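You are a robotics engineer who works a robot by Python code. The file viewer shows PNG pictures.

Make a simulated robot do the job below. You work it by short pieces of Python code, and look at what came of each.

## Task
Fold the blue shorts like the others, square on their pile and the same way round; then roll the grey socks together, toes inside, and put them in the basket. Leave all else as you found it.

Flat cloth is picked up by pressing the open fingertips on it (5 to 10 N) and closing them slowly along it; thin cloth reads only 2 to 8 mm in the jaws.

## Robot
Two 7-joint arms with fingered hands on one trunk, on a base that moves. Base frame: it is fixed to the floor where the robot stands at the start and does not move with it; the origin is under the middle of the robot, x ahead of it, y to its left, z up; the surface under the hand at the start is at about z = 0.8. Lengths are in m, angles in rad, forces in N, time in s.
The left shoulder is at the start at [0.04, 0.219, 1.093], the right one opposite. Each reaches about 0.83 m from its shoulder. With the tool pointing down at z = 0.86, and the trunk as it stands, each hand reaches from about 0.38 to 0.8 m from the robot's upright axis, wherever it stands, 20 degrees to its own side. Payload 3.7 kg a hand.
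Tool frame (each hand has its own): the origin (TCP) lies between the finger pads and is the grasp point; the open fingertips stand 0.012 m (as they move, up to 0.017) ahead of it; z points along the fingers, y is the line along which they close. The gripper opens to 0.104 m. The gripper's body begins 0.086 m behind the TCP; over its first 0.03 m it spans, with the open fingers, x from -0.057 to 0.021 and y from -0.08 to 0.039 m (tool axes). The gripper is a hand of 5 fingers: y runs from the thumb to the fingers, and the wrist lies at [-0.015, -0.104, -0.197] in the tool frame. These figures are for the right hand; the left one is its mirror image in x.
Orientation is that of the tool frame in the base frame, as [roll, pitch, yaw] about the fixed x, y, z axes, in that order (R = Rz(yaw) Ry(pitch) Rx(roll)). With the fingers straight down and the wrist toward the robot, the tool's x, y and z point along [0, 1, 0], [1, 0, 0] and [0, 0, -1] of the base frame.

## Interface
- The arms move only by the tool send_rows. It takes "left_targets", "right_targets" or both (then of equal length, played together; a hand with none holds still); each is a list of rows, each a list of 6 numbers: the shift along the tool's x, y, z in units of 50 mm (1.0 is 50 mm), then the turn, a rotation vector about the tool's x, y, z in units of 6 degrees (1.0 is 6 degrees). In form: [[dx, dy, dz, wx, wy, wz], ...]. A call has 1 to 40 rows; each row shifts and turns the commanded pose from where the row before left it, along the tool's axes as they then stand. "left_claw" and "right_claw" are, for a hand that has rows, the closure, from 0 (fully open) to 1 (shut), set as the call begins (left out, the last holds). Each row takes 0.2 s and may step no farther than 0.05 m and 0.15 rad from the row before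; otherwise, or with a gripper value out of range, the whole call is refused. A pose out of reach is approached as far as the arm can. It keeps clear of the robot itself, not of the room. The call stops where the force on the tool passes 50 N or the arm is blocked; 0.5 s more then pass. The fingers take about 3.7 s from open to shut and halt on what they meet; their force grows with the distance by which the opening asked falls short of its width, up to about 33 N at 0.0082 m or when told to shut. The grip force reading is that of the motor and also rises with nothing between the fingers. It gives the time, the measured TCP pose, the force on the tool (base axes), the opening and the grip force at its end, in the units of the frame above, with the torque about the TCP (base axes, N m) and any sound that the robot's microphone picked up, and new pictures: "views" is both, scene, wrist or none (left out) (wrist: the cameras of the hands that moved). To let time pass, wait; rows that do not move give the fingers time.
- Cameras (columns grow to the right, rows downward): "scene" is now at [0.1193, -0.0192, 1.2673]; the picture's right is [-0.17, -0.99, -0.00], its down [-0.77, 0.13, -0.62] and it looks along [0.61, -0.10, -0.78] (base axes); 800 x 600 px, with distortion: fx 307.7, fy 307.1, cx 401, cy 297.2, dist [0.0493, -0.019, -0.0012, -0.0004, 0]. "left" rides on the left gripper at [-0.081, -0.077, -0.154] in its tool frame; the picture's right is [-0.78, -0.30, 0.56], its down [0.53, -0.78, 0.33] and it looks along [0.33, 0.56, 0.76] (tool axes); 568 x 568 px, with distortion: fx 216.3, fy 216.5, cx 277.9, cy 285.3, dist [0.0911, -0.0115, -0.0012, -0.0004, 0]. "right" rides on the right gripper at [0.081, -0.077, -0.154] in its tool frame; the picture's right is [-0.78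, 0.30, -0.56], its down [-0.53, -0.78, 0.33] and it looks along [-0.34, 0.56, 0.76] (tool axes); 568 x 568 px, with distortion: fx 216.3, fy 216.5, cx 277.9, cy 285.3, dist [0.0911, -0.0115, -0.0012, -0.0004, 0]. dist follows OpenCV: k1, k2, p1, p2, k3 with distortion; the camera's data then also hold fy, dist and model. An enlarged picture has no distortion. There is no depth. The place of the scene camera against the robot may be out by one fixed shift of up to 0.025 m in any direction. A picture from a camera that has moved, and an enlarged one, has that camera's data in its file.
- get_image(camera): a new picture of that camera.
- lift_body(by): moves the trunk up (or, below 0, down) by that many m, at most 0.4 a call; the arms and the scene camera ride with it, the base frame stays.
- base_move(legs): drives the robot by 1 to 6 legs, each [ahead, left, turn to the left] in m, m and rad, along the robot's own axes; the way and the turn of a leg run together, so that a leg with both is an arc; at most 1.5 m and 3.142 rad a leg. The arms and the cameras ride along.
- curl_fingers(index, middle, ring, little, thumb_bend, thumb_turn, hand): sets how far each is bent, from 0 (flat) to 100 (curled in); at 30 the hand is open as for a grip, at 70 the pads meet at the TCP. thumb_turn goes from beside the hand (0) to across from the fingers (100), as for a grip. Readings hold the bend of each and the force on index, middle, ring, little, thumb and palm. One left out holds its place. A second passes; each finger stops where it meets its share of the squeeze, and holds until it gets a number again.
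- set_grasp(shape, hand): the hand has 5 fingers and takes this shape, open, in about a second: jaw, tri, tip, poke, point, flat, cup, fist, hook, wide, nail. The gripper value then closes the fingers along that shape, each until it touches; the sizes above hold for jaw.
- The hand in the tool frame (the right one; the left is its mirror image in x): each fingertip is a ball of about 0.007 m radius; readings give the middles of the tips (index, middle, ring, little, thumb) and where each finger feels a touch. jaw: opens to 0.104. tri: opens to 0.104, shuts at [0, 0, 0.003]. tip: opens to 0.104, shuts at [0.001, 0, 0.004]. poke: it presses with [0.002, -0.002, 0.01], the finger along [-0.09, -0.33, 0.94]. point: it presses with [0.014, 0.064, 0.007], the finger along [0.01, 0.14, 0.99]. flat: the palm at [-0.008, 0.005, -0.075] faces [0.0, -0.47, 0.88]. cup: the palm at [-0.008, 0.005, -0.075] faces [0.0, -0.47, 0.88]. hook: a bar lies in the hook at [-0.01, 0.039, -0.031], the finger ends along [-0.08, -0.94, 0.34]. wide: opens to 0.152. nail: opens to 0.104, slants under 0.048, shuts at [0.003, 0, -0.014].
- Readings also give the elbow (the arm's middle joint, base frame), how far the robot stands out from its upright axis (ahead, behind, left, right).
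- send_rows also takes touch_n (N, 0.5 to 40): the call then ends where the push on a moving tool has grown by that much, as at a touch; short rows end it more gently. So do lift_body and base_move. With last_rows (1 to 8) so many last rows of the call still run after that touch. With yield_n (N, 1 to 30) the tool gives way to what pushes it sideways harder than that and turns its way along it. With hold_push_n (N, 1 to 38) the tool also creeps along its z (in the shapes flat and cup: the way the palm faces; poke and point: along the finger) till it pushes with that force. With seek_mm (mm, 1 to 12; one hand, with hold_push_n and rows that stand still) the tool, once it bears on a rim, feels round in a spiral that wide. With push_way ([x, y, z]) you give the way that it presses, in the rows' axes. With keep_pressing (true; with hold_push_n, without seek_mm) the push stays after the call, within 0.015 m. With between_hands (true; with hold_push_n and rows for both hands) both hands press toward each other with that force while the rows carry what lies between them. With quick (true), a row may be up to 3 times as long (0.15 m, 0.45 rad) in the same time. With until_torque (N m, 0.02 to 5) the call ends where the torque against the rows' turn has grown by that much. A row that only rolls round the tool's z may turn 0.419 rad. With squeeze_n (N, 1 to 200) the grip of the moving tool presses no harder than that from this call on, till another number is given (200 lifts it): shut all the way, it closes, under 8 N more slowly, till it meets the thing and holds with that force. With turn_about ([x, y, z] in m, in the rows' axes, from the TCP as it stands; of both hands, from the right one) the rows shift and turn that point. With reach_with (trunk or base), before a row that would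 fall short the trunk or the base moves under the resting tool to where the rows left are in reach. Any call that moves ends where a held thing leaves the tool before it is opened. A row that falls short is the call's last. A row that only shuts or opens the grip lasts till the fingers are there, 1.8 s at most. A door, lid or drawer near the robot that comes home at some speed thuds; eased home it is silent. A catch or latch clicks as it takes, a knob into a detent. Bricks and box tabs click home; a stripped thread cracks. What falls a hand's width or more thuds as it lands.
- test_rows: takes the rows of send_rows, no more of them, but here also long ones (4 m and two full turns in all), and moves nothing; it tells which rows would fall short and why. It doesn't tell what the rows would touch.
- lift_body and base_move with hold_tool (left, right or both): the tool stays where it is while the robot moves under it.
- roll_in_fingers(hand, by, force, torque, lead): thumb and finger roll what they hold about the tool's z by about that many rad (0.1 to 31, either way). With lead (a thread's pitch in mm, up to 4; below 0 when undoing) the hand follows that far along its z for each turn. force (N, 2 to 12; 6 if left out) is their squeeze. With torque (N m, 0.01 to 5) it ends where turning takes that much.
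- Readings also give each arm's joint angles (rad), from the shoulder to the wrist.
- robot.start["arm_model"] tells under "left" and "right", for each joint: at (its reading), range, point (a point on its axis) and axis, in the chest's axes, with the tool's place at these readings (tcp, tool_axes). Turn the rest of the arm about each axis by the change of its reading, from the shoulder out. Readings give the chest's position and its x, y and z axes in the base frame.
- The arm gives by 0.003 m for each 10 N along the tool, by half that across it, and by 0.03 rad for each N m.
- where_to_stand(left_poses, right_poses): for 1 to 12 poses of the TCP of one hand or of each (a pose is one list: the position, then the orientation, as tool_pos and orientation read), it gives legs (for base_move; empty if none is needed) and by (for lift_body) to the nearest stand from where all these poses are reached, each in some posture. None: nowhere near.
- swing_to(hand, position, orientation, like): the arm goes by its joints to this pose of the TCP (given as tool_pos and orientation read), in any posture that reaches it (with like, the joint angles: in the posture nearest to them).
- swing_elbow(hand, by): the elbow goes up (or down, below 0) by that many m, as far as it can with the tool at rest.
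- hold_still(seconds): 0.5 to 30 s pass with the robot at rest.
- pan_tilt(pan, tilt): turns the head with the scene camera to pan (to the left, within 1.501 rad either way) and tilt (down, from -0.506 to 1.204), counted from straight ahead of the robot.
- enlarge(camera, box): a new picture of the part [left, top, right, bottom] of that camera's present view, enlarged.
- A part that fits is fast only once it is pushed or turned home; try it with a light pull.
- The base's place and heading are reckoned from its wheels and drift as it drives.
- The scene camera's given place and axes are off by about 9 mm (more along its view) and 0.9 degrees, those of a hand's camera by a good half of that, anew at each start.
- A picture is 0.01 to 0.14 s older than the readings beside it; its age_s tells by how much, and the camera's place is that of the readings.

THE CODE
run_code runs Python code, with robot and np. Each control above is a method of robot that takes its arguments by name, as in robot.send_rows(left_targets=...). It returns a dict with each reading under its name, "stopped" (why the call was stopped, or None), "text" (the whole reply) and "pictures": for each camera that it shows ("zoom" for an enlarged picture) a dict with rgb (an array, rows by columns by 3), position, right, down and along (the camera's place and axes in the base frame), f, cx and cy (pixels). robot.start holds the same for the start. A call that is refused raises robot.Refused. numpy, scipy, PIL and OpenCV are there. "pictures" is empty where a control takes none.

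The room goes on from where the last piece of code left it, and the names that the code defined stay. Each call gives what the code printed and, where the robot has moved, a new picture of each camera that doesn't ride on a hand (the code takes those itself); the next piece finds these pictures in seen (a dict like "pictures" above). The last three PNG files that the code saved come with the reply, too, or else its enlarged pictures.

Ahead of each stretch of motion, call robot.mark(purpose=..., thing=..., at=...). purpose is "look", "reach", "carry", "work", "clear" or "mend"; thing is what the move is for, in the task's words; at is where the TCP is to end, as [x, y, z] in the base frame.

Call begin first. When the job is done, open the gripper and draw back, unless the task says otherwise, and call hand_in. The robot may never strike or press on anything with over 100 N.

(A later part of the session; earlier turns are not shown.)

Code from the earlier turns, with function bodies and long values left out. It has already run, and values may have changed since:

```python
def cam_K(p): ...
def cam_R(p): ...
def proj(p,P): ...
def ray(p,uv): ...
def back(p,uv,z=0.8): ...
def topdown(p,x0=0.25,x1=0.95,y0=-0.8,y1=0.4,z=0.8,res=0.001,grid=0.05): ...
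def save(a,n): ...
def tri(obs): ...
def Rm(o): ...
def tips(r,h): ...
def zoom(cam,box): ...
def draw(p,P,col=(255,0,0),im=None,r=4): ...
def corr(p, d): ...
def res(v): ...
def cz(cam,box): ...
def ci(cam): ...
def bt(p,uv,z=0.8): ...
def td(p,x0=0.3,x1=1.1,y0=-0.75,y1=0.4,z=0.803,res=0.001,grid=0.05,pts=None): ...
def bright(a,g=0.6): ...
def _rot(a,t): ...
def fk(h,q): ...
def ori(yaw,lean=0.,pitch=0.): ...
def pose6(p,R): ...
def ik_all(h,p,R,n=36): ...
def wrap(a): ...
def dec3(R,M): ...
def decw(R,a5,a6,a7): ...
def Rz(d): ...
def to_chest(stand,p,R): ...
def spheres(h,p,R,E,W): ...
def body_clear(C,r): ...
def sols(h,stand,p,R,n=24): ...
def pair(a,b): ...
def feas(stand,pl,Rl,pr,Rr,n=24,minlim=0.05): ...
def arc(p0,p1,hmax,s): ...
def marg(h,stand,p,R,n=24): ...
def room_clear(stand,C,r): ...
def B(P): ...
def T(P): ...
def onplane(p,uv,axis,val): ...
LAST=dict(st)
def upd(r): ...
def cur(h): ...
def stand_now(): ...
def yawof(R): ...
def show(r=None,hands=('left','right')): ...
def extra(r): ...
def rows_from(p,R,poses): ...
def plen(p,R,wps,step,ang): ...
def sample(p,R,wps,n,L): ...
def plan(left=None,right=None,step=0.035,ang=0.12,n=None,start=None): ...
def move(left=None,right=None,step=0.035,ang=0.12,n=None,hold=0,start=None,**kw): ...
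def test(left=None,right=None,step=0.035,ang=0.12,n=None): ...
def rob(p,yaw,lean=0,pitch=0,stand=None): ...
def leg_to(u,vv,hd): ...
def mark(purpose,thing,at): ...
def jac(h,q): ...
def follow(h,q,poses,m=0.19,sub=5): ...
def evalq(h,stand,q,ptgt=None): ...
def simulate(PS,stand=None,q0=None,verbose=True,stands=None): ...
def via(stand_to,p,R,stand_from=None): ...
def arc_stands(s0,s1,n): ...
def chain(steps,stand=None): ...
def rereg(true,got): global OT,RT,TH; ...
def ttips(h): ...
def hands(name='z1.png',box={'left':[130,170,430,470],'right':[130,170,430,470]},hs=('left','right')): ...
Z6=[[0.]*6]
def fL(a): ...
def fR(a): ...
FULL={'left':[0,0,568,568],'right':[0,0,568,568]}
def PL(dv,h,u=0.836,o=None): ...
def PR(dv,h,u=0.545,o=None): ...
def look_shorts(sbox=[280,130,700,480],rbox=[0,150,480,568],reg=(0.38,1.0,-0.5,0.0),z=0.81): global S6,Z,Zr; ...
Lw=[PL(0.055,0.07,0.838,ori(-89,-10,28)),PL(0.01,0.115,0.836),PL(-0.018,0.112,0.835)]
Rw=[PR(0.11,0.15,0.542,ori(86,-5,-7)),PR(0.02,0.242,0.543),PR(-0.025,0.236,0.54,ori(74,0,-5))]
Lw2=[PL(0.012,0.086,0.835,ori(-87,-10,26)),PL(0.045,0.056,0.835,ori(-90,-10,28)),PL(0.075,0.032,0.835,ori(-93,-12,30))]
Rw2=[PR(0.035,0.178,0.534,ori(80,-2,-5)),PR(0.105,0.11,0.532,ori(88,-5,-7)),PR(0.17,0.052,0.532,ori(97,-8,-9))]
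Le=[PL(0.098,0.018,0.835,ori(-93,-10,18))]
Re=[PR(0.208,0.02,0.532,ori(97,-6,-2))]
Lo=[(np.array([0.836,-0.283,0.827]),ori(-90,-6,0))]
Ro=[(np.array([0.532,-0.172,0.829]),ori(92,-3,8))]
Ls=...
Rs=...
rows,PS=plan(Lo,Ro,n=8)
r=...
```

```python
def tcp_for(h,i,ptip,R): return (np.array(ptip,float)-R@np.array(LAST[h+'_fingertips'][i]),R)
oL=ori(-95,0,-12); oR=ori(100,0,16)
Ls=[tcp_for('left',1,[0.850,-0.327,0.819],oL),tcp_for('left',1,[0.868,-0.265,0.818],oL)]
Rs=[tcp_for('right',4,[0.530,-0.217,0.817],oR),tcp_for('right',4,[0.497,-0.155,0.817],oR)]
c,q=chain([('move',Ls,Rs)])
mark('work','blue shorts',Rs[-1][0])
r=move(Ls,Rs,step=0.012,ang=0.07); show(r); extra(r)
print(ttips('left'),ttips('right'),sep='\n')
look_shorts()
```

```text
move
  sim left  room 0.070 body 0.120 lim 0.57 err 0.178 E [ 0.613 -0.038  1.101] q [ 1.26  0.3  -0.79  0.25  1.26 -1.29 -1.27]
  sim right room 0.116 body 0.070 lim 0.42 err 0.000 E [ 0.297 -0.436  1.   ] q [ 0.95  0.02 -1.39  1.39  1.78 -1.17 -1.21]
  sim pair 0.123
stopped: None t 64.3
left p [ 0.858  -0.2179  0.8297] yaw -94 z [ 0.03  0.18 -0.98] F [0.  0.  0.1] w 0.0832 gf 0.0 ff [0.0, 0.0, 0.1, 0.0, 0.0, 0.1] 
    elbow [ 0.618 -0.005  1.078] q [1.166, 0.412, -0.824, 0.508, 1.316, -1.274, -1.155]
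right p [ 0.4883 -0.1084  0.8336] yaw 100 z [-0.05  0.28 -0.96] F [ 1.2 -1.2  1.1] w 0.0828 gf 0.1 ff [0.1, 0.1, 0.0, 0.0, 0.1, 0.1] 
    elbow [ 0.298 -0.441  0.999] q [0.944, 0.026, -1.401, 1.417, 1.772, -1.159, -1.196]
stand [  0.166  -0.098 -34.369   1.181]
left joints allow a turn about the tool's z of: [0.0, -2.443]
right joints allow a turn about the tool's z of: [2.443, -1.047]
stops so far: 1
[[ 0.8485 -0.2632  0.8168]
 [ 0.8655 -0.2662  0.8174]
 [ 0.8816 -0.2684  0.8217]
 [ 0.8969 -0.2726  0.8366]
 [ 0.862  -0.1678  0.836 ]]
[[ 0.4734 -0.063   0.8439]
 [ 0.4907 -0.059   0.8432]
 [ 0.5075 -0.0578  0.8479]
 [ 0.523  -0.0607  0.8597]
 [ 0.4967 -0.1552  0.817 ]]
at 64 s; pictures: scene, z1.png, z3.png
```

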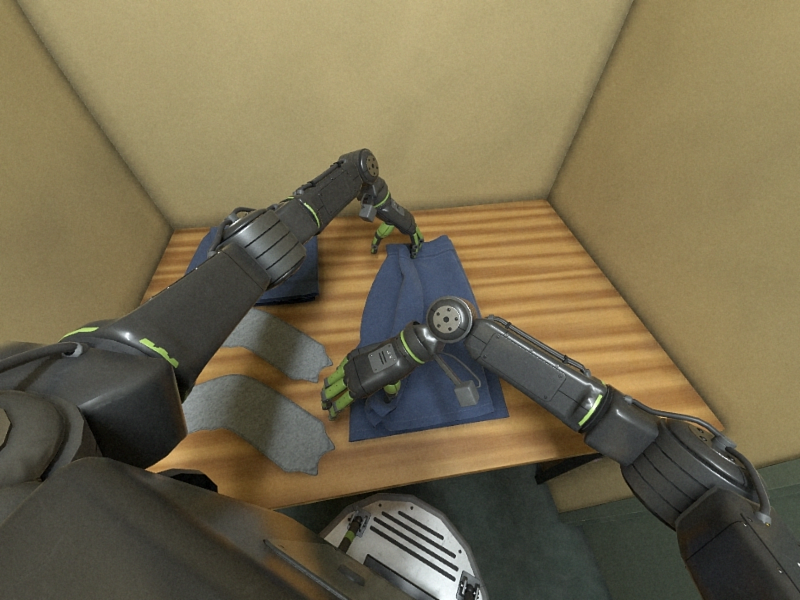

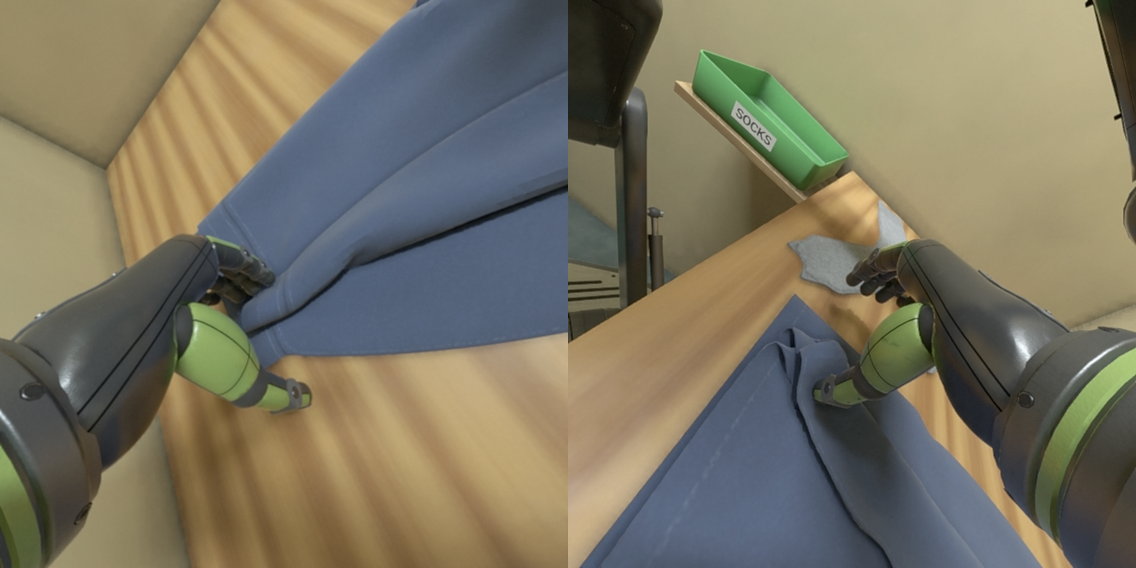

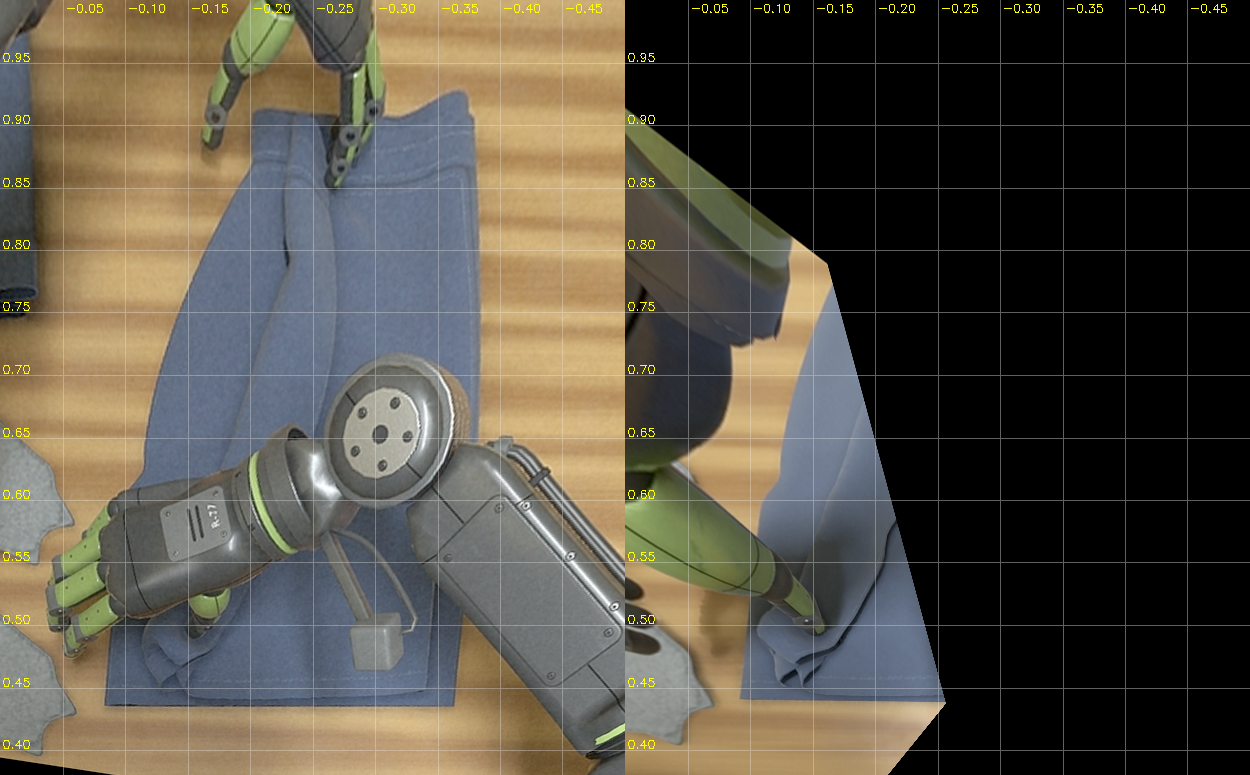

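```python
oL=ori(-86,-3,-10); oR=ori(98,0,18)
Ls=[tcp_for('left',1,[0.868,-0.225,0.8175],oL),tcp_for('left',1,[0.868,-0.175,0.8175],oL),tcp_for('left',1,[0.86,-0.15,0.86],ori(-80,-3,-5))]
Rs=[tcp_for('right',4,[0.478,-0.113,0.8175],oR),tcp_for('right',4,[0.462,-0.062,0.8175],oR),tcp_for('right',4,[0.46,-0.045,0.86],ori(94,0,18))]
c,q=chain([('move',Ls,Rs)]); tt=test(Ls,Rs,step=0.012,ang=0.07)
if 'every row' in tt['text']:
    mark('work','blue shorts',Rs[-1][0])
    r=move(Ls,Rs,step=0.012,ang=0.07); show(r); extra(r)
    look_shorts()
```

```text
move
  sim left  room 0.130 body 0.152 lim 0.77 err 0.000 E [0.597 0.16  1.054] q [ 0.86  0.88 -0.69  1.21  1.39 -1.21 -0.74]
  sim right room 0.114 body 0.048 lim 0.29 err 0.000 E [ 0.317 -0.397  1.001] q [ 0.94 -0.12 -1.48  1.59  1.56 -0.96 -0.77]
  sim pair 0.110
13 rows: every row is in reach
left fingertips at the last pose, as now bent (base frame): [[0.809, -0.289, 0.859], [0.826, -0.29, 0.86], [0.841, -0.29, 0.865], [0.857, -0.292, 0.88], [0.813, -0.192, 0.869]]
right fingertips at the last pose, as now bent (base frame): [[0.45, -0.027, 0.889], [0.467, -0.029, 0.889], [0.484, -0.032, 0.892], [0.497, -0.04, 0.905], [0.447, -0.122, 0.859]]
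stopped: None t 68.1
left p [ 0.8411 -0.1047  0.8679] yaw -80 z [ 0.04  0.09 -0.99] F [0.  0.  0.1] w 0.0832 gf 0.0 ff [0.1, 0.1, 0.0, 0.1, 0.0, 0.1] 
    elbow [0.594 0.16  1.049] q [0.817, 0.876, -0.627, 1.248, 1.36, -1.234, -0.735]
right p [0.4567 0.0025 0.8771] yaw 94 z [-0.02  0.31 -0.95] F [-0.3 -0.5  0.2] w 0.0821 gf 0.1 ff [0.0, 0.1, 0.1, 0.0, 0.0, 0.1] 
    elbow [ 0.326 -0.407  1.013] q [0.997, -0.112, -1.538, 1.606, 1.593, -0.892, -0.747]
stand [  0.166  -0.098 -34.369   1.182]
left joints allow a turn about the tool's z of: [0.873, -3.142]
right joints allow a turn about the tool's z of: [1.571, -0.698]
stops so far: 1
at 68 s; pictures: scene, z1.png, z3.png
```

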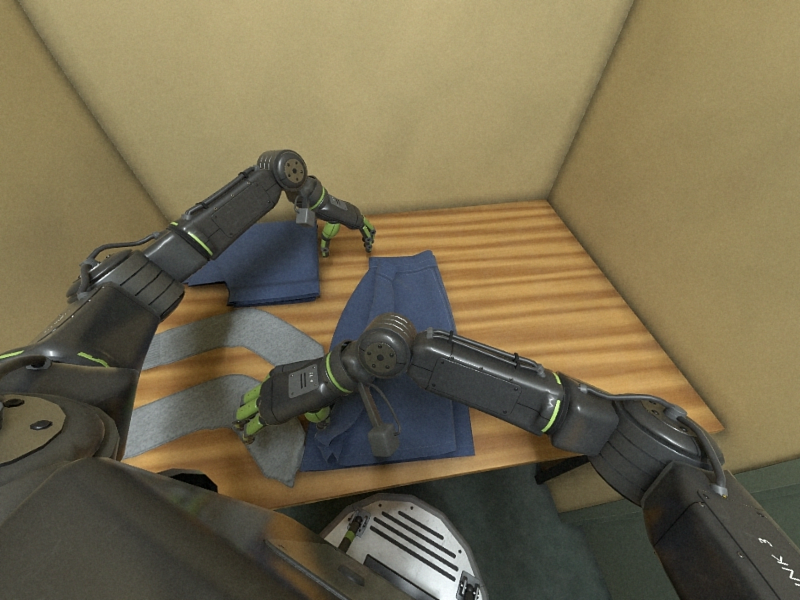

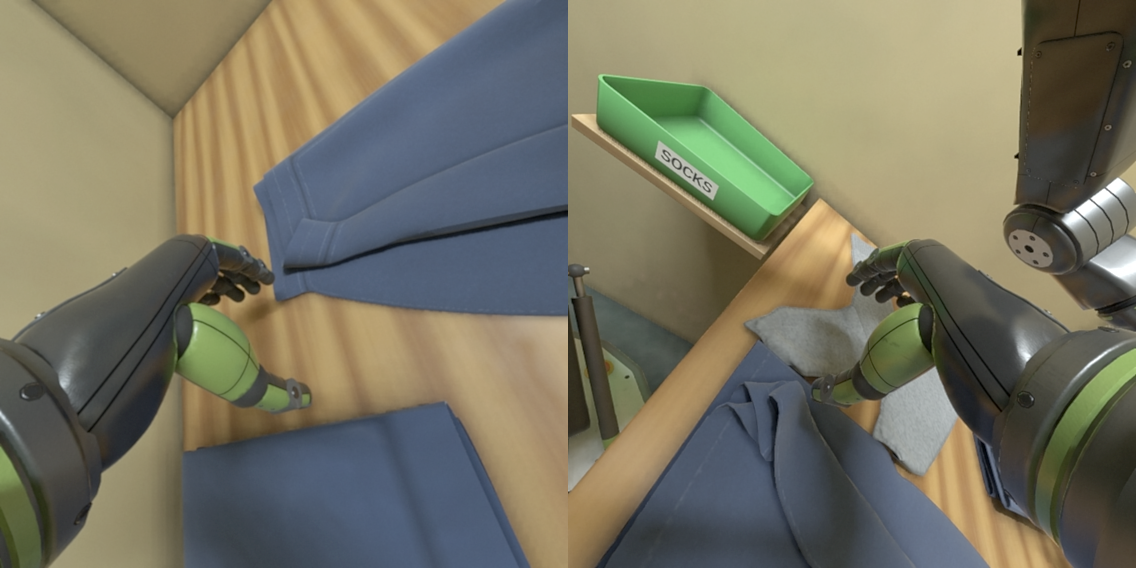

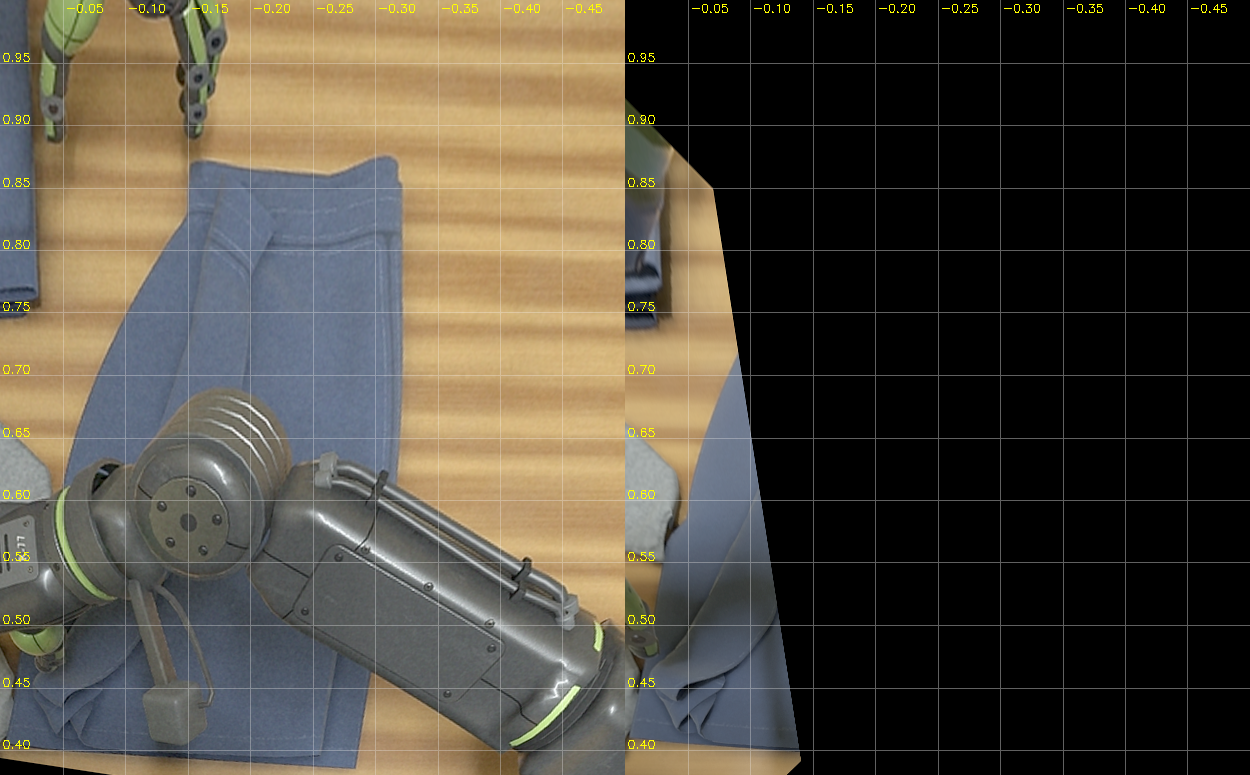

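```python
def hand_sph(h,p,R,tp=None):
    sg=np.array([1,1,1]) if h=='right' else np.array([-1,1,1])
    tp=np.array(LAST[h+'_fingertips'] if tp is None else tp)*sg
    S=[((-0.015,-0.104,-0.197),0.052),((-0.015,-0.07,-0.153),0.042),((-0.018,-0.035,-0.11),0.04),((-0.003,0,-0.085),0.026),((-0.034,0,-0.085),0.026),
       ((0,-0.055,-0.085),0.024),((0.087,-0.087,-0.168),0.028),((0.04,-0.08,-0.165),0.015)]
    for i,kx in enumerate((0.01,-0.009,-0.028,-0.046)):
        k=np.array([kx,0.028,-0.07]); S+=[(k,0.014),((k+tp[i])/2+[0,0.014,0],0.011),(tp[i],0.009)]
    S+=[((np.array([0,-0.055,-0.085])+tp[4])/2+[0,-0.01,0],0.013),(tp[4],0.009)]
    return np.array([p+R@(np.array(c)*sg) for c,_ in S]),np.array([r_ for _,r_ in S])
def hh(PS):
    n=len(next(iter(PS.values()))); out=[]
    for i in range(n):
        a,ra=hand_sph('left',*(PS['left'][i] if 'left' in PS else cur('left'))); b,rb=hand_sph('right',*(PS['right'][i] if 'right' in PS else cur('right')))
        out.append((np.linalg.norm(a[:,None]-b[None],axis=2)-ra[:,None]-rb[None]).min())
    return np.array(out)
def check(L=None,R=None,**kw):
    rows,PS=plan(L,R,**kw); ev,pr=simulate(PS); d=hh(PS); print('  hands min %.3f end %.3f rows %d'%(d.min(),d[-1],len(d))); return ev
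Lw=[(np.array([0.79,-0.10,0.89]),ori(-84,-2,-8)),(np.array([0.69,-0.145,0.885]),ori(-90,0,-10))]
Rw=[(np.array([0.54,-0.21,0.90]),ori(50,0,8)),(np.array([0.665,-0.305,0.875]),ori(8,0,0))]
ev=check(Lw,Rw)
```

```text
sim left  room 0.099 body 0.189 lim 0.66 err 0.000 E [0.581 0.184 1.042] q [ 0.72  0.93 -0.7   1.78  1.31 -1.35 -0.38]
  sim right room 0.132 body 0.067 lim 0.40 err 0.000 E [ 0.31  -0.482  1.07 ] q [ 1.19  0.12 -1.4   1.35  0.87 -1.03  0.53]
  sim pair 0.076
  hands min 0.063 end 0.065 rows 13
at 68 s; pictures: none, as the robot has not moved
```

```python
mark('mend','blue shorts',Rw[-1][0])
r=move(Lw,Rw); show(r); extra(r)
Z=hands(box=FULL); S6=cz('scene',[200,200,560,500]); save(bright(S6['rgb'],0.7),'z2.png')
reg=(0.34,0.95,-0.4,0.08)
save(bright(np.hstack([td(p_,*reg,z=0.812,res=0.001) for p_ in (S6,Z[0],Z[1])]),0.7),'z3.png')
```

```text
stopped: None t 71.2
left p [ 0.6892 -0.1451  0.8843] yaw -90 z [-0.    0.18 -0.98] F [-0.1 -0.  -0.1] w 0.0832 gf 0.1 ff [0.0, 0.1, 0.0, 0.0, 0.0, 0.0] 
    elbow [0.581 0.185 1.042] q [0.707, 0.941, -0.681, 1.81, 1.309, -1.354, -0.367]
right p [ 0.6664 -0.3043  0.8765] yaw 8 z [-0. -0. -1.] F [-0.   0.3 -0.3] w 0.0821 gf 0.1 ff [0.1, 0.0, 0.0, 0.0, 0.0, 0.0] 
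    elbow [ 0.312 -0.488  1.073] q [1.21, 0.124, -1.41, 1.374, 0.874, -1.038, 0.553]
stand [  0.166  -0.098 -34.369   1.181]
left joints allow a turn about the tool's z of: [2.793, -1.571]
right joints allow a turn about the tool's z of: [1.571, -1.222]
stops so far: 1
at 71 s; pictures: scene, z1.png, z2.png, z3.png
```

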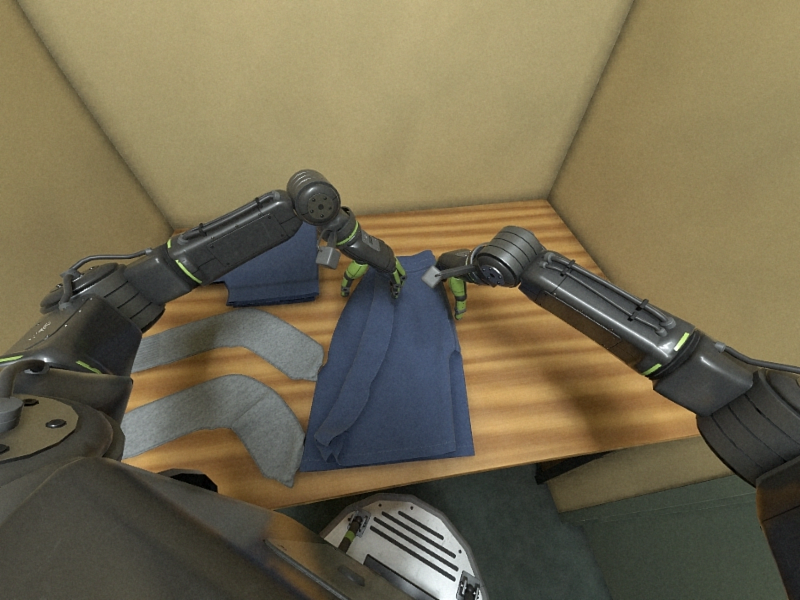

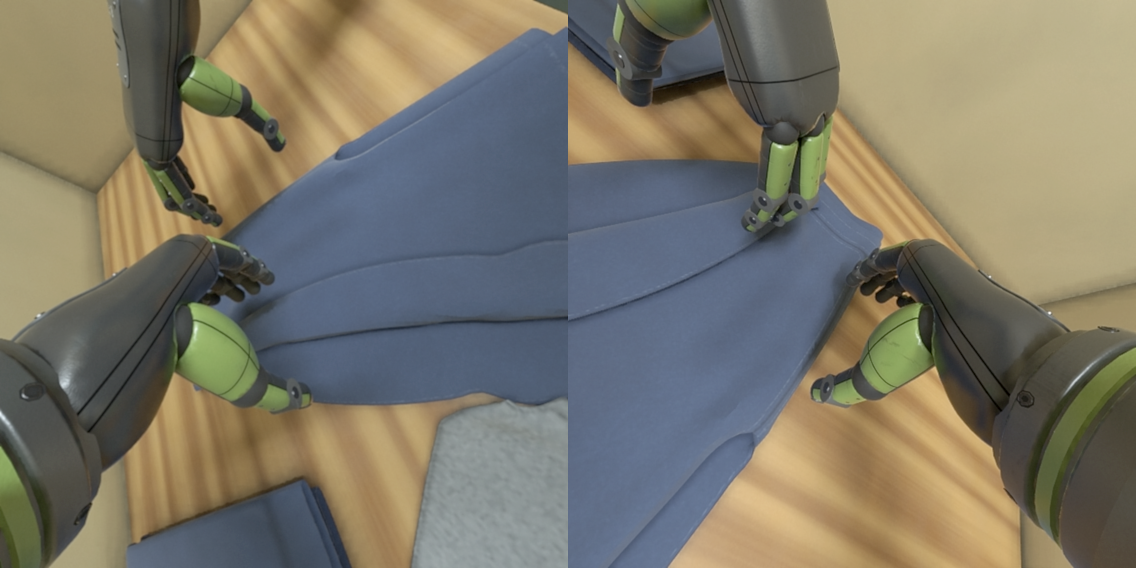

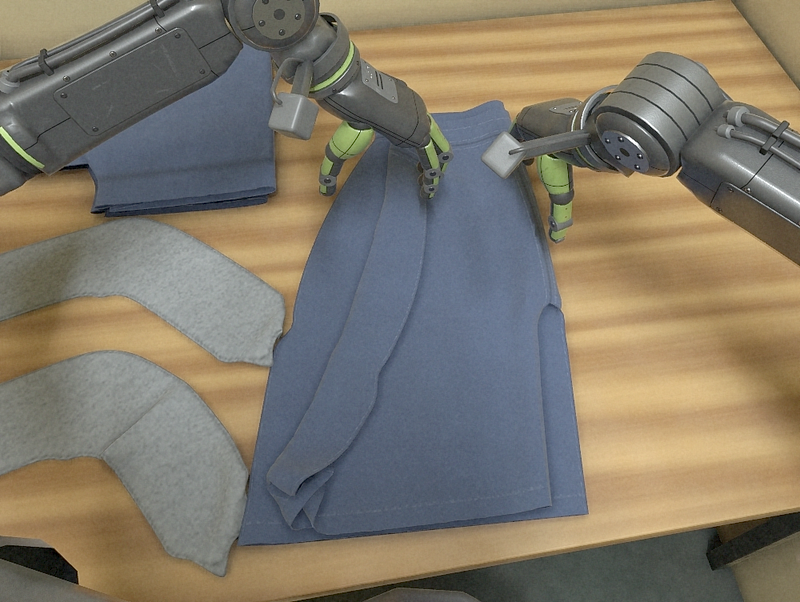

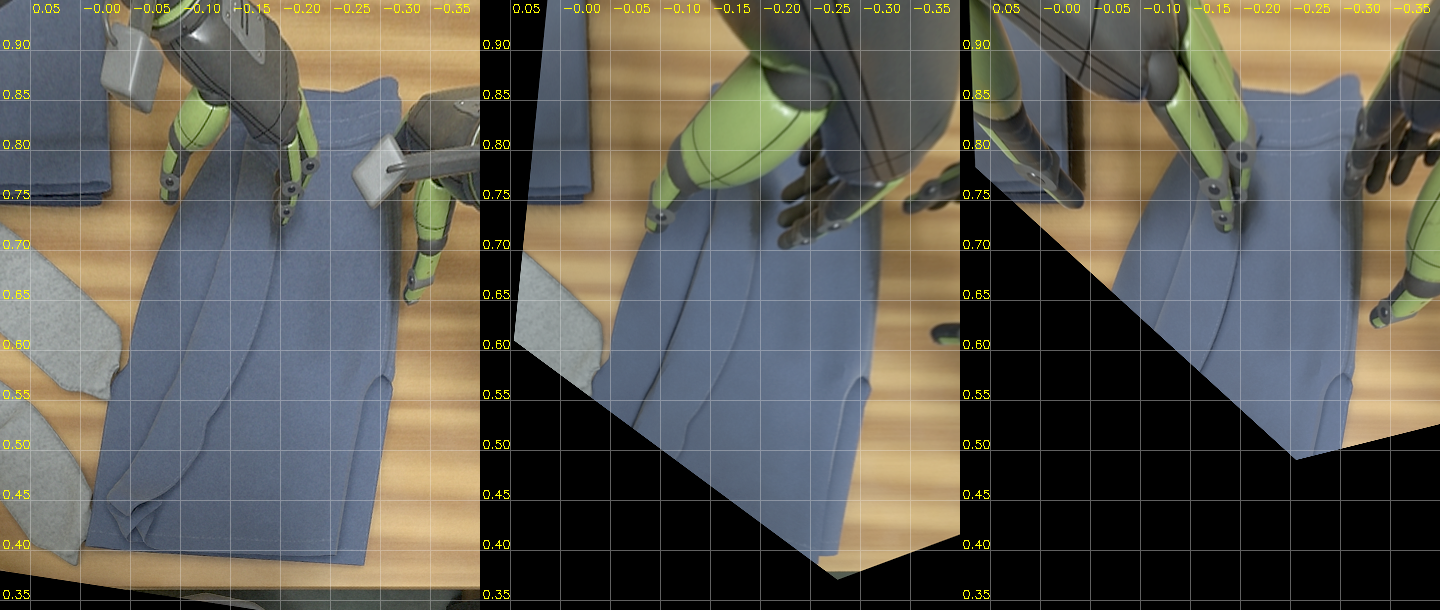

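```python
oR=ori(-2,3)
mark('mend','blue shorts',[0.695,-0.342,0.815])
r=move(None,[(np.array([0.665,-0.296,0.826]),oR)],step=0.02)
r=upd(robot.send_rows(right_targets=Z6*6,hold_push_n=6)); show(r,('right',)); print(ttips('right'))
p,R=cur('right')
r=move(None,[(p+[0.035,-0.048,0],Rz(2.5)@R)],step=0.01,hold=2,hold_push_n=8,keep_pressing=True); show(r,('right',)); extra(r)
def look3(reg=(0.34,0.97,-0.43,0.05),sbox=[200,200,560,500],z=0.812,g=0.7):
    global Z,S6
    Z=hands(box=FULL); S6=cz('scene',sbox); save(bright(S6['rgb'],g),'z2.png')
    save(bright(np.hstack([td(p_,*reg,z=z,res=0.001) for p_ in (S6,Z[0],Z[1])]),g),'z3.png')
look3()
```

```text
stopped: None t 73.8
right p [ 0.6648 -0.2968  0.8128] yaw -2 z [ 0.01 -0.05 -1.  ] F [ 0.  -0.3  4.1] w 0.0821 gf 0.0 ff [0.0, 0.0, 0.0, 0.0, 0.0, 0.1] 
    elbow [ 0.313 -0.461  1.037] q [1.091, 0.051, -1.471, 1.309, 0.592, -1.058, 0.815]
stand [  0.166  -0.098 -34.369   1.181]
[[ 0.7134 -0.2922  0.8095]
 [ 0.7134 -0.31    0.8095]
 [ 0.7123 -0.3264  0.8154]
 [ 0.7103 -0.3396  0.8288]
 [ 0.6147 -0.295   0.8097]]
stopped: None t 75.7
right p [ 0.7006 -0.3425  0.8127] yaw 1 z [ 0.01 -0.05 -1.  ] F [-1.7  2.4  6.9] w 0.0775 gf 0.8 ff [0.0, 0.0, 0.0, 0.1, 0.1, 0.1] 
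    elbow [ 0.322 -0.457  1.049] q [1.131, 0.024, -1.429, 1.073, 0.747, -0.908, 0.559]
stand [  0.166  -0.098 -34.369   1.181]
right joints allow a turn about the tool's z of: [1.047, -0.873]
stops so far: 1
at 76 s; pictures: scene, z1.png, z2.png, z3.png
```

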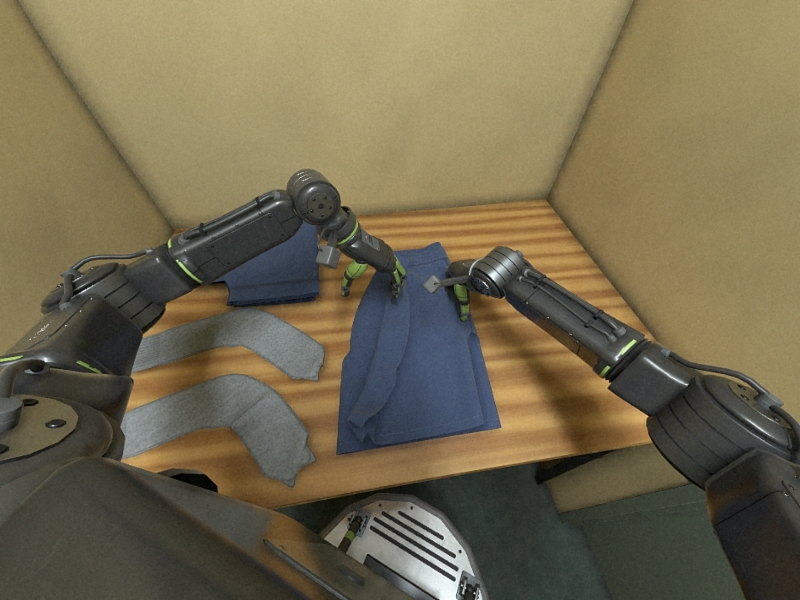

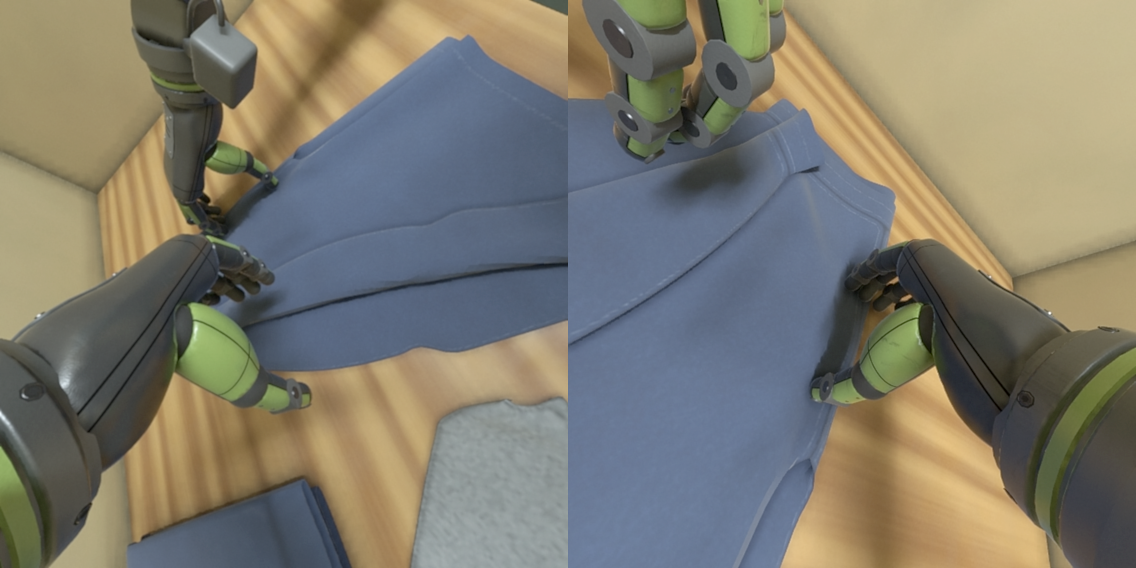

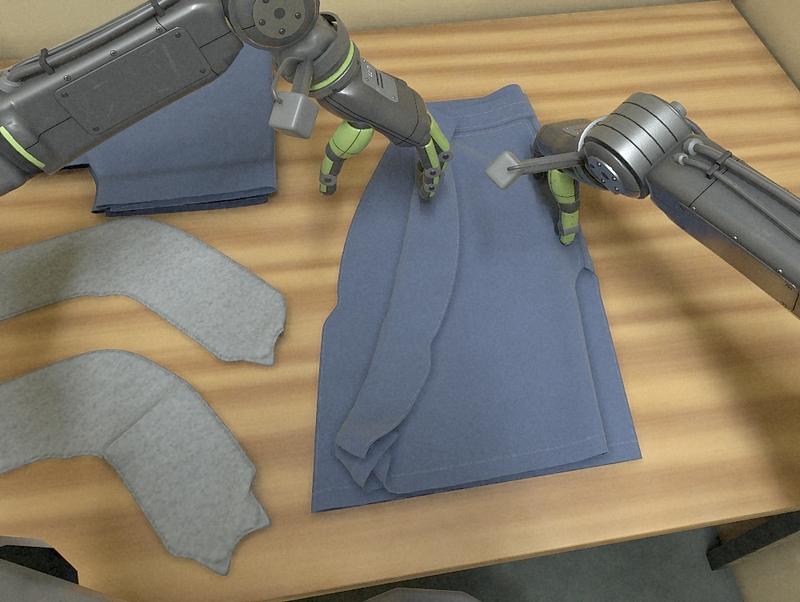

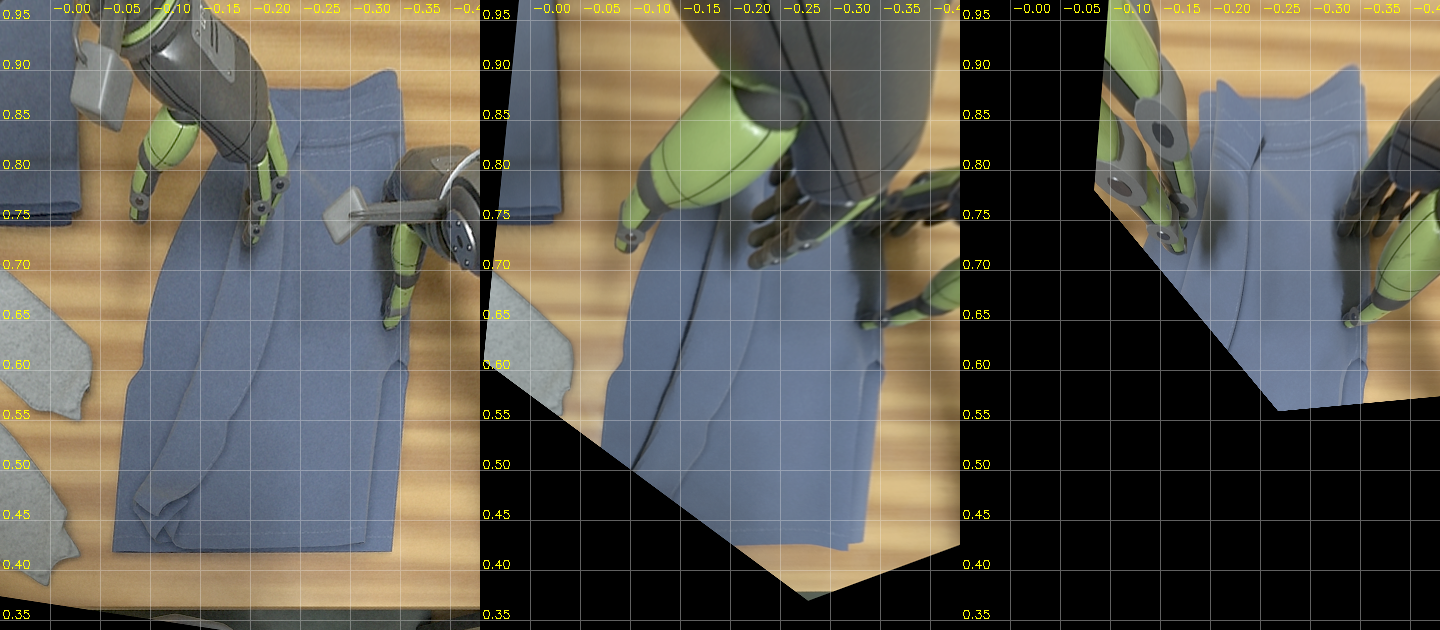

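```python
oL=ori(-90,2,-12)
Lw=[tcp_for('left',1,[0.685,-0.245,0.84],oL),tcp_for('left',1,[0.685,-0.252,0.818],oL)]
ev=check(Lw,None)
mark('mend','blue shorts',tcp_for('left',1,[0.685,-0.07,0.812],oL)[0])
r=move(Lw,None,step=0.02)
r=upd(robot.send_rows(left_targets=Z6*5,hold_push_n=2)); show(r); print(ttips('left'))
p,R=cur('left')
r=move([(p+[0,0.075,0],R)],None,step=0.008); show(r); extra(r)
look3()
```

```text
sim left  room 0.134 body 0.166 lim 0.62 err 0.000 E [0.583 0.124 1.009] q [ 0.75  0.72 -0.8   1.63  1.17 -1.33 -0.34]
  sim right room 0.123 body 0.088 lim 0.43 err 0.000 E [ 0.32  -0.453  1.05 ] q [ 1.13  0.02 -1.43  1.07  0.75 -0.91  0.56]
  sim pair 0.022
  hands min 0.031 end 0.037 rows 3
stopped: None t 78.2
left p [ 0.6744 -0.2039  0.8287] yaw -90 z [-0.03  0.21 -0.98] F [-0.1 -0.1 -0.1] w 0.0832 gf 0.1 ff [0.0, 0.0, 0.1, 0.0, 0.1, 0.0] 
    elbow [0.583 0.126 1.009] q [0.73, 0.735, -0.796, 1.66, 1.159, -1.325, -0.333]
right p [ 0.7003 -0.3424  0.8126] yaw 1 z [ 0.01 -0.05 -1.  ] F [-1.3  1.8  7.4] w 0.0764 gf 0.2 ff [0.0, 0.0, 0.0, 0.0, 0.0, 0.1] 
    elbow [ 0.322 -0.457  1.049] q [1.129, 0.026, -1.429, 1.079, 0.744, -0.909, 0.562]
stand [  0.166  -0.098 -34.369   1.181]
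[[ 0.6695 -0.2506  0.8147]
 [ 0.6852 -0.251   0.8146]
 [ 0.7016 -0.252   0.8181]
 [ 0.7166 -0.2563  0.8319]
 [ 0.6747 -0.1538  0.8364]]
stopped: None t 80.9
left p [ 0.6744 -0.1298  0.8286] yaw -90 z [-0.03  0.21 -0.98] F [-0.   0.1  0.3] w 0.0832 gf 0.0 ff [0.0, 0.0, 0.0, 0.0, 0.1, 0.1] 
    elbow [0.567 0.196 1.028] q [0.595, 0.948, -0.716, 1.789, 1.265, -1.264, -0.4]
right p [ 0.7003 -0.3424  0.8126] yaw 1 z [ 0.01 -0.05 -1.  ] F [-1.5  2.1  7.2] w 0.0764 gf 0.6 ff [0.0, 0.0, 0.0, 0.1, 0.0, 0.0] 
    elbow [ 0.322 -0.457  1.049] q [1.129, 0.026, -1.429, 1.077, 0.745, -0.908, 0.56]
stand [  0.166  -0.098 -34.369   1.181]
left joints allow a turn about the tool's z of: [2.793, -1.745]
stops so far: 1
at 81 s; pictures: scene, z1.png, z2.png, z3.png
```

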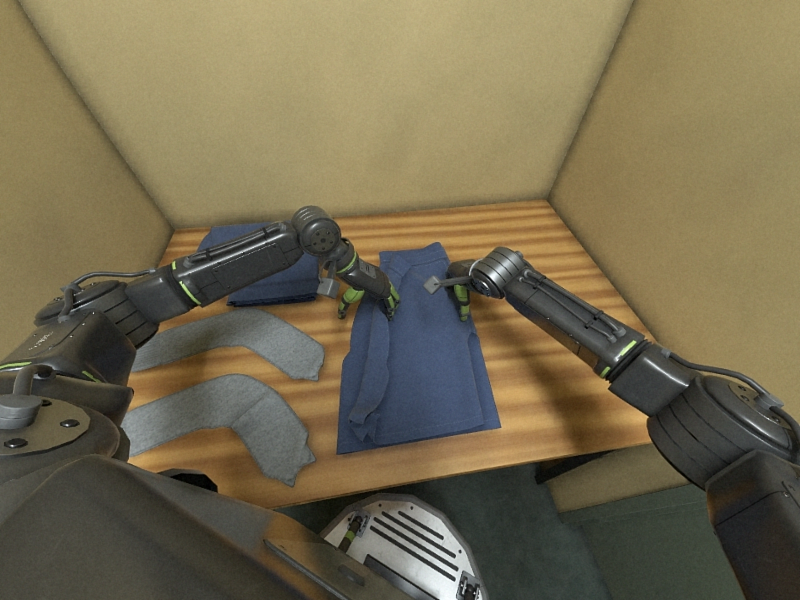

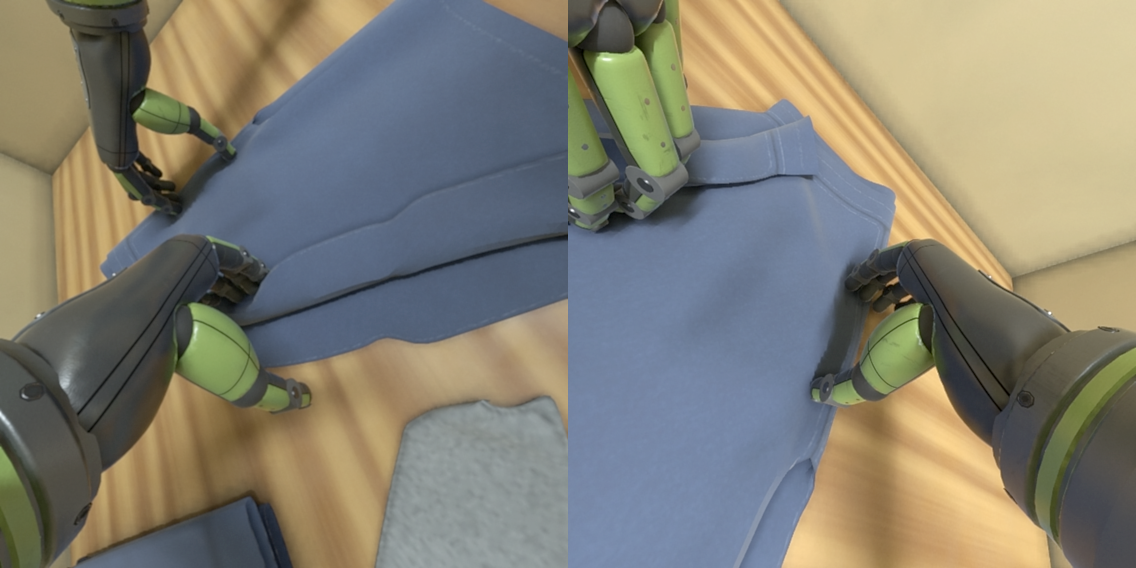

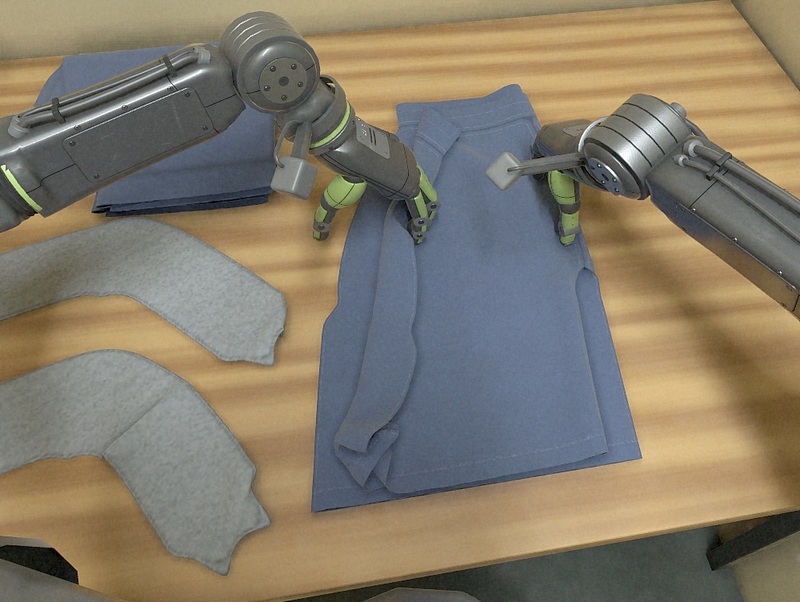

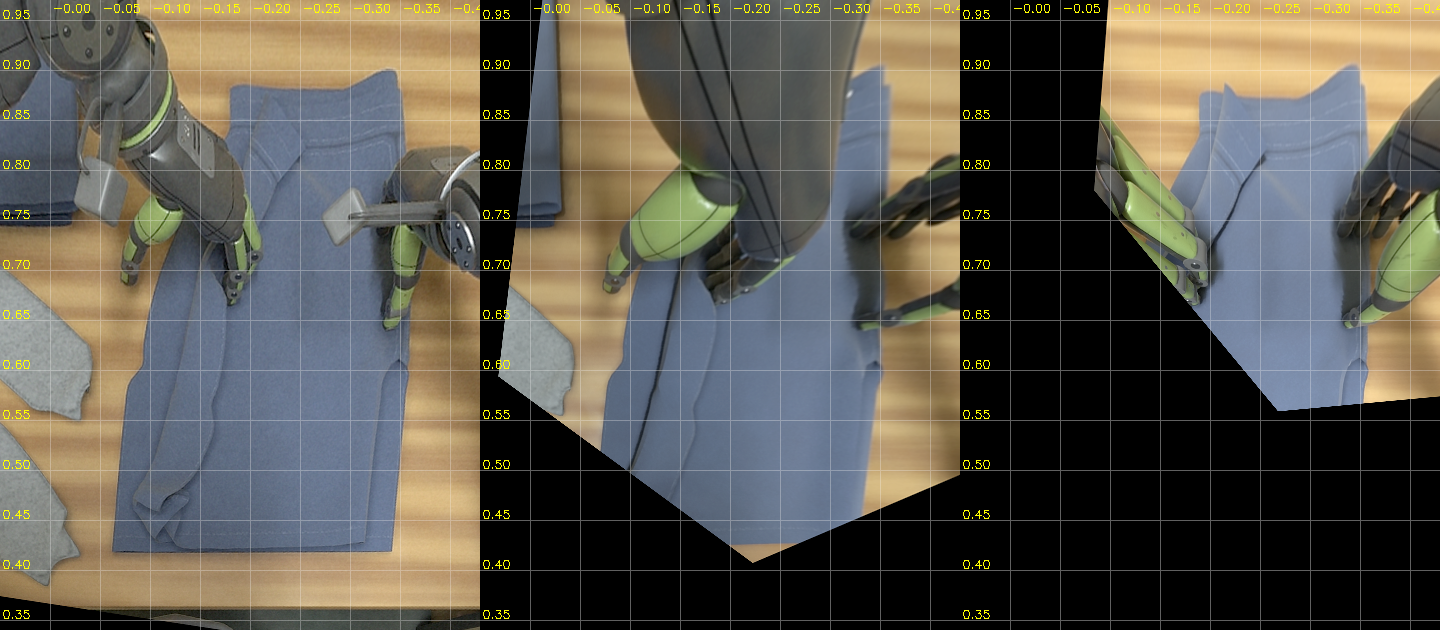

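```python
for o in (ori(-90,2,-12),ori(-90,2,-25),ori(-70,2,-20),ori(-90,-10,-20),ori(-110,2,-22)):
    Lw=[tcp_for('left',1,[0.69,-0.12,0.813],o),tcp_for('left',1,[0.695,-0.07,0.813],o)]
    ev=check(Lw,None,step=0.01)
```

```text
sim left  room 0.016 body 0.198 lim 0.75 err 0.000 E [0.537 0.274 1.082] q [ 0.38  1.24 -0.61  1.81  1.51 -1.11 -0.63]
  sim right room 0.122 body 0.088 lim 0.43 err 0.000 E [ 0.32  -0.453  1.049] q [ 1.13  0.03 -1.43  1.08  0.74 -0.91  0.56]
  sim pair 0.087
  hands min 0.091 end 0.171 rows 11
  sim left  room 0.052 body 0.196 lim 0.53 err 0.000 E [0.56  0.238 1.065] q [ 0.6   1.12 -0.73  1.8   1.32 -1.41 -0.47]
  sim right room 0.122 body 0.088 lim 0.43 err 0.000 E [ 0.32  -0.453  1.049] q [ 1.13  0.03 -1.43  1.08  0.74 -0.91  0.56]
  sim pair 0.083
  hands min 0.088 end 0.156 rows 11
  sim left  room 0.026 body 0.198 lim 0.66 err 0.000 E [0.544 0.264 1.074] q [ 0.45  1.2  -0.65  1.91  1.26 -1.23 -0.08]
  sim right room 0.122 body 0.088 lim 0.43 err 0.000 E [ 0.32  -0.453  1.049] q [ 1.13  0.03 -1.43  1.08  0.74 -0.91  0.56]
  sim pair 0.084
  hands min 0.088 end 0.157 rows 10
  sim left  room 0.017 body 0.198 lim 0.73 err 0.000 E [0.541 0.273 1.086] q [ 0.44  1.25 -0.71  2.    1.14 -1.14 -0.36]
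  sim right room 0.122 body 0.088 lim 0.43 err 0.000 E [ 0.32  -0.453  1.049] q [ 1.13  0.03 -1.43  1.08  0.74 -0.91  0.56]
  sim pair 0.083
  hands min 0.088 end 0.159 rows 11
  sim left  room 0.059 body 0.195 lim 0.52 err 0.000 E [0.565 0.231 1.064] q [ 0.63  1.1  -0.75  1.7   1.42 -1.43 -0.89]
  sim right room 0.122 body 0.088 lim 0.43 err 0.000 E [ 0.32  -0.453  1.049] q [ 1.13  0.03 -1.43  1.08  0.74 -0.91  0.56]
  sim pair 0.085
  hands min 0.089 end 0.164 rows 11
at 81 s; pictures: none, as the robot has not moved
```

```python
o1=ori(-95,2,-19);o=ori(-100,2,-25)
r=move([tcp_for('left',1,[0.69,-0.125,0.813],o1)],None,step=0.009); show(r,('left',))
if T(LAST['left_elbow'])[1]<0.225 and not r['stopped']:
    r=move([tcp_for('left',1,[0.695,-0.07,0.813],o)],None,step=0.009); show(r); extra(r)
look3()
```

```text
stopped: None t 82.7
left p [ 0.6837 -0.0783  0.833 ] yaw -96 z [-0.01  0.33 -0.94] F [ 0.3 -0.1  0.2] w 0.0832 gf 0.0 ff [0.0, 0.1, 0.1, 0.0, 0.0, 0.0] 
    elbow [0.569 0.21  1.046] q [0.621, 1.019, -0.73, 1.77, 1.321, -1.381, -0.525]
stand [  0.166  -0.098 -34.369   1.181]
stopped: None t 84.3
left p [ 0.6917 -0.0268  0.8368] yaw -101 z [ 0.04  0.42 -0.91] F [-0.2 -0.   0. ] w 0.0832 gf 0.1 ff [0.0, 0.1, 0.0, 0.0, 0.0, 0.1] 
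    elbow [0.564 0.232 1.065] q [0.607, 1.114, -0.733, 1.784, 1.342, -1.431, -0.649]
right p [ 0.7004 -0.3425  0.8128] yaw 1 z [ 0.01 -0.05 -1.  ] F [-1.6  1.5  8.3] w 0.0771 gf 0.2 ff [0.0, 0.0, 0.1, 0.0, 0.0, 0.0] 
    elbow [ 0.322 -0.457  1.048] q [1.129, 0.028, -1.429, 1.077, 0.744, -0.906, 0.56]
stand [  0.166  -0.098 -34.369   1.181]
left joints allow a turn about the tool's z of: [2.618, -1.745]
stops so far: 1
at 84 s; pictures: scene, z1.png, z2.png, z3.png
```

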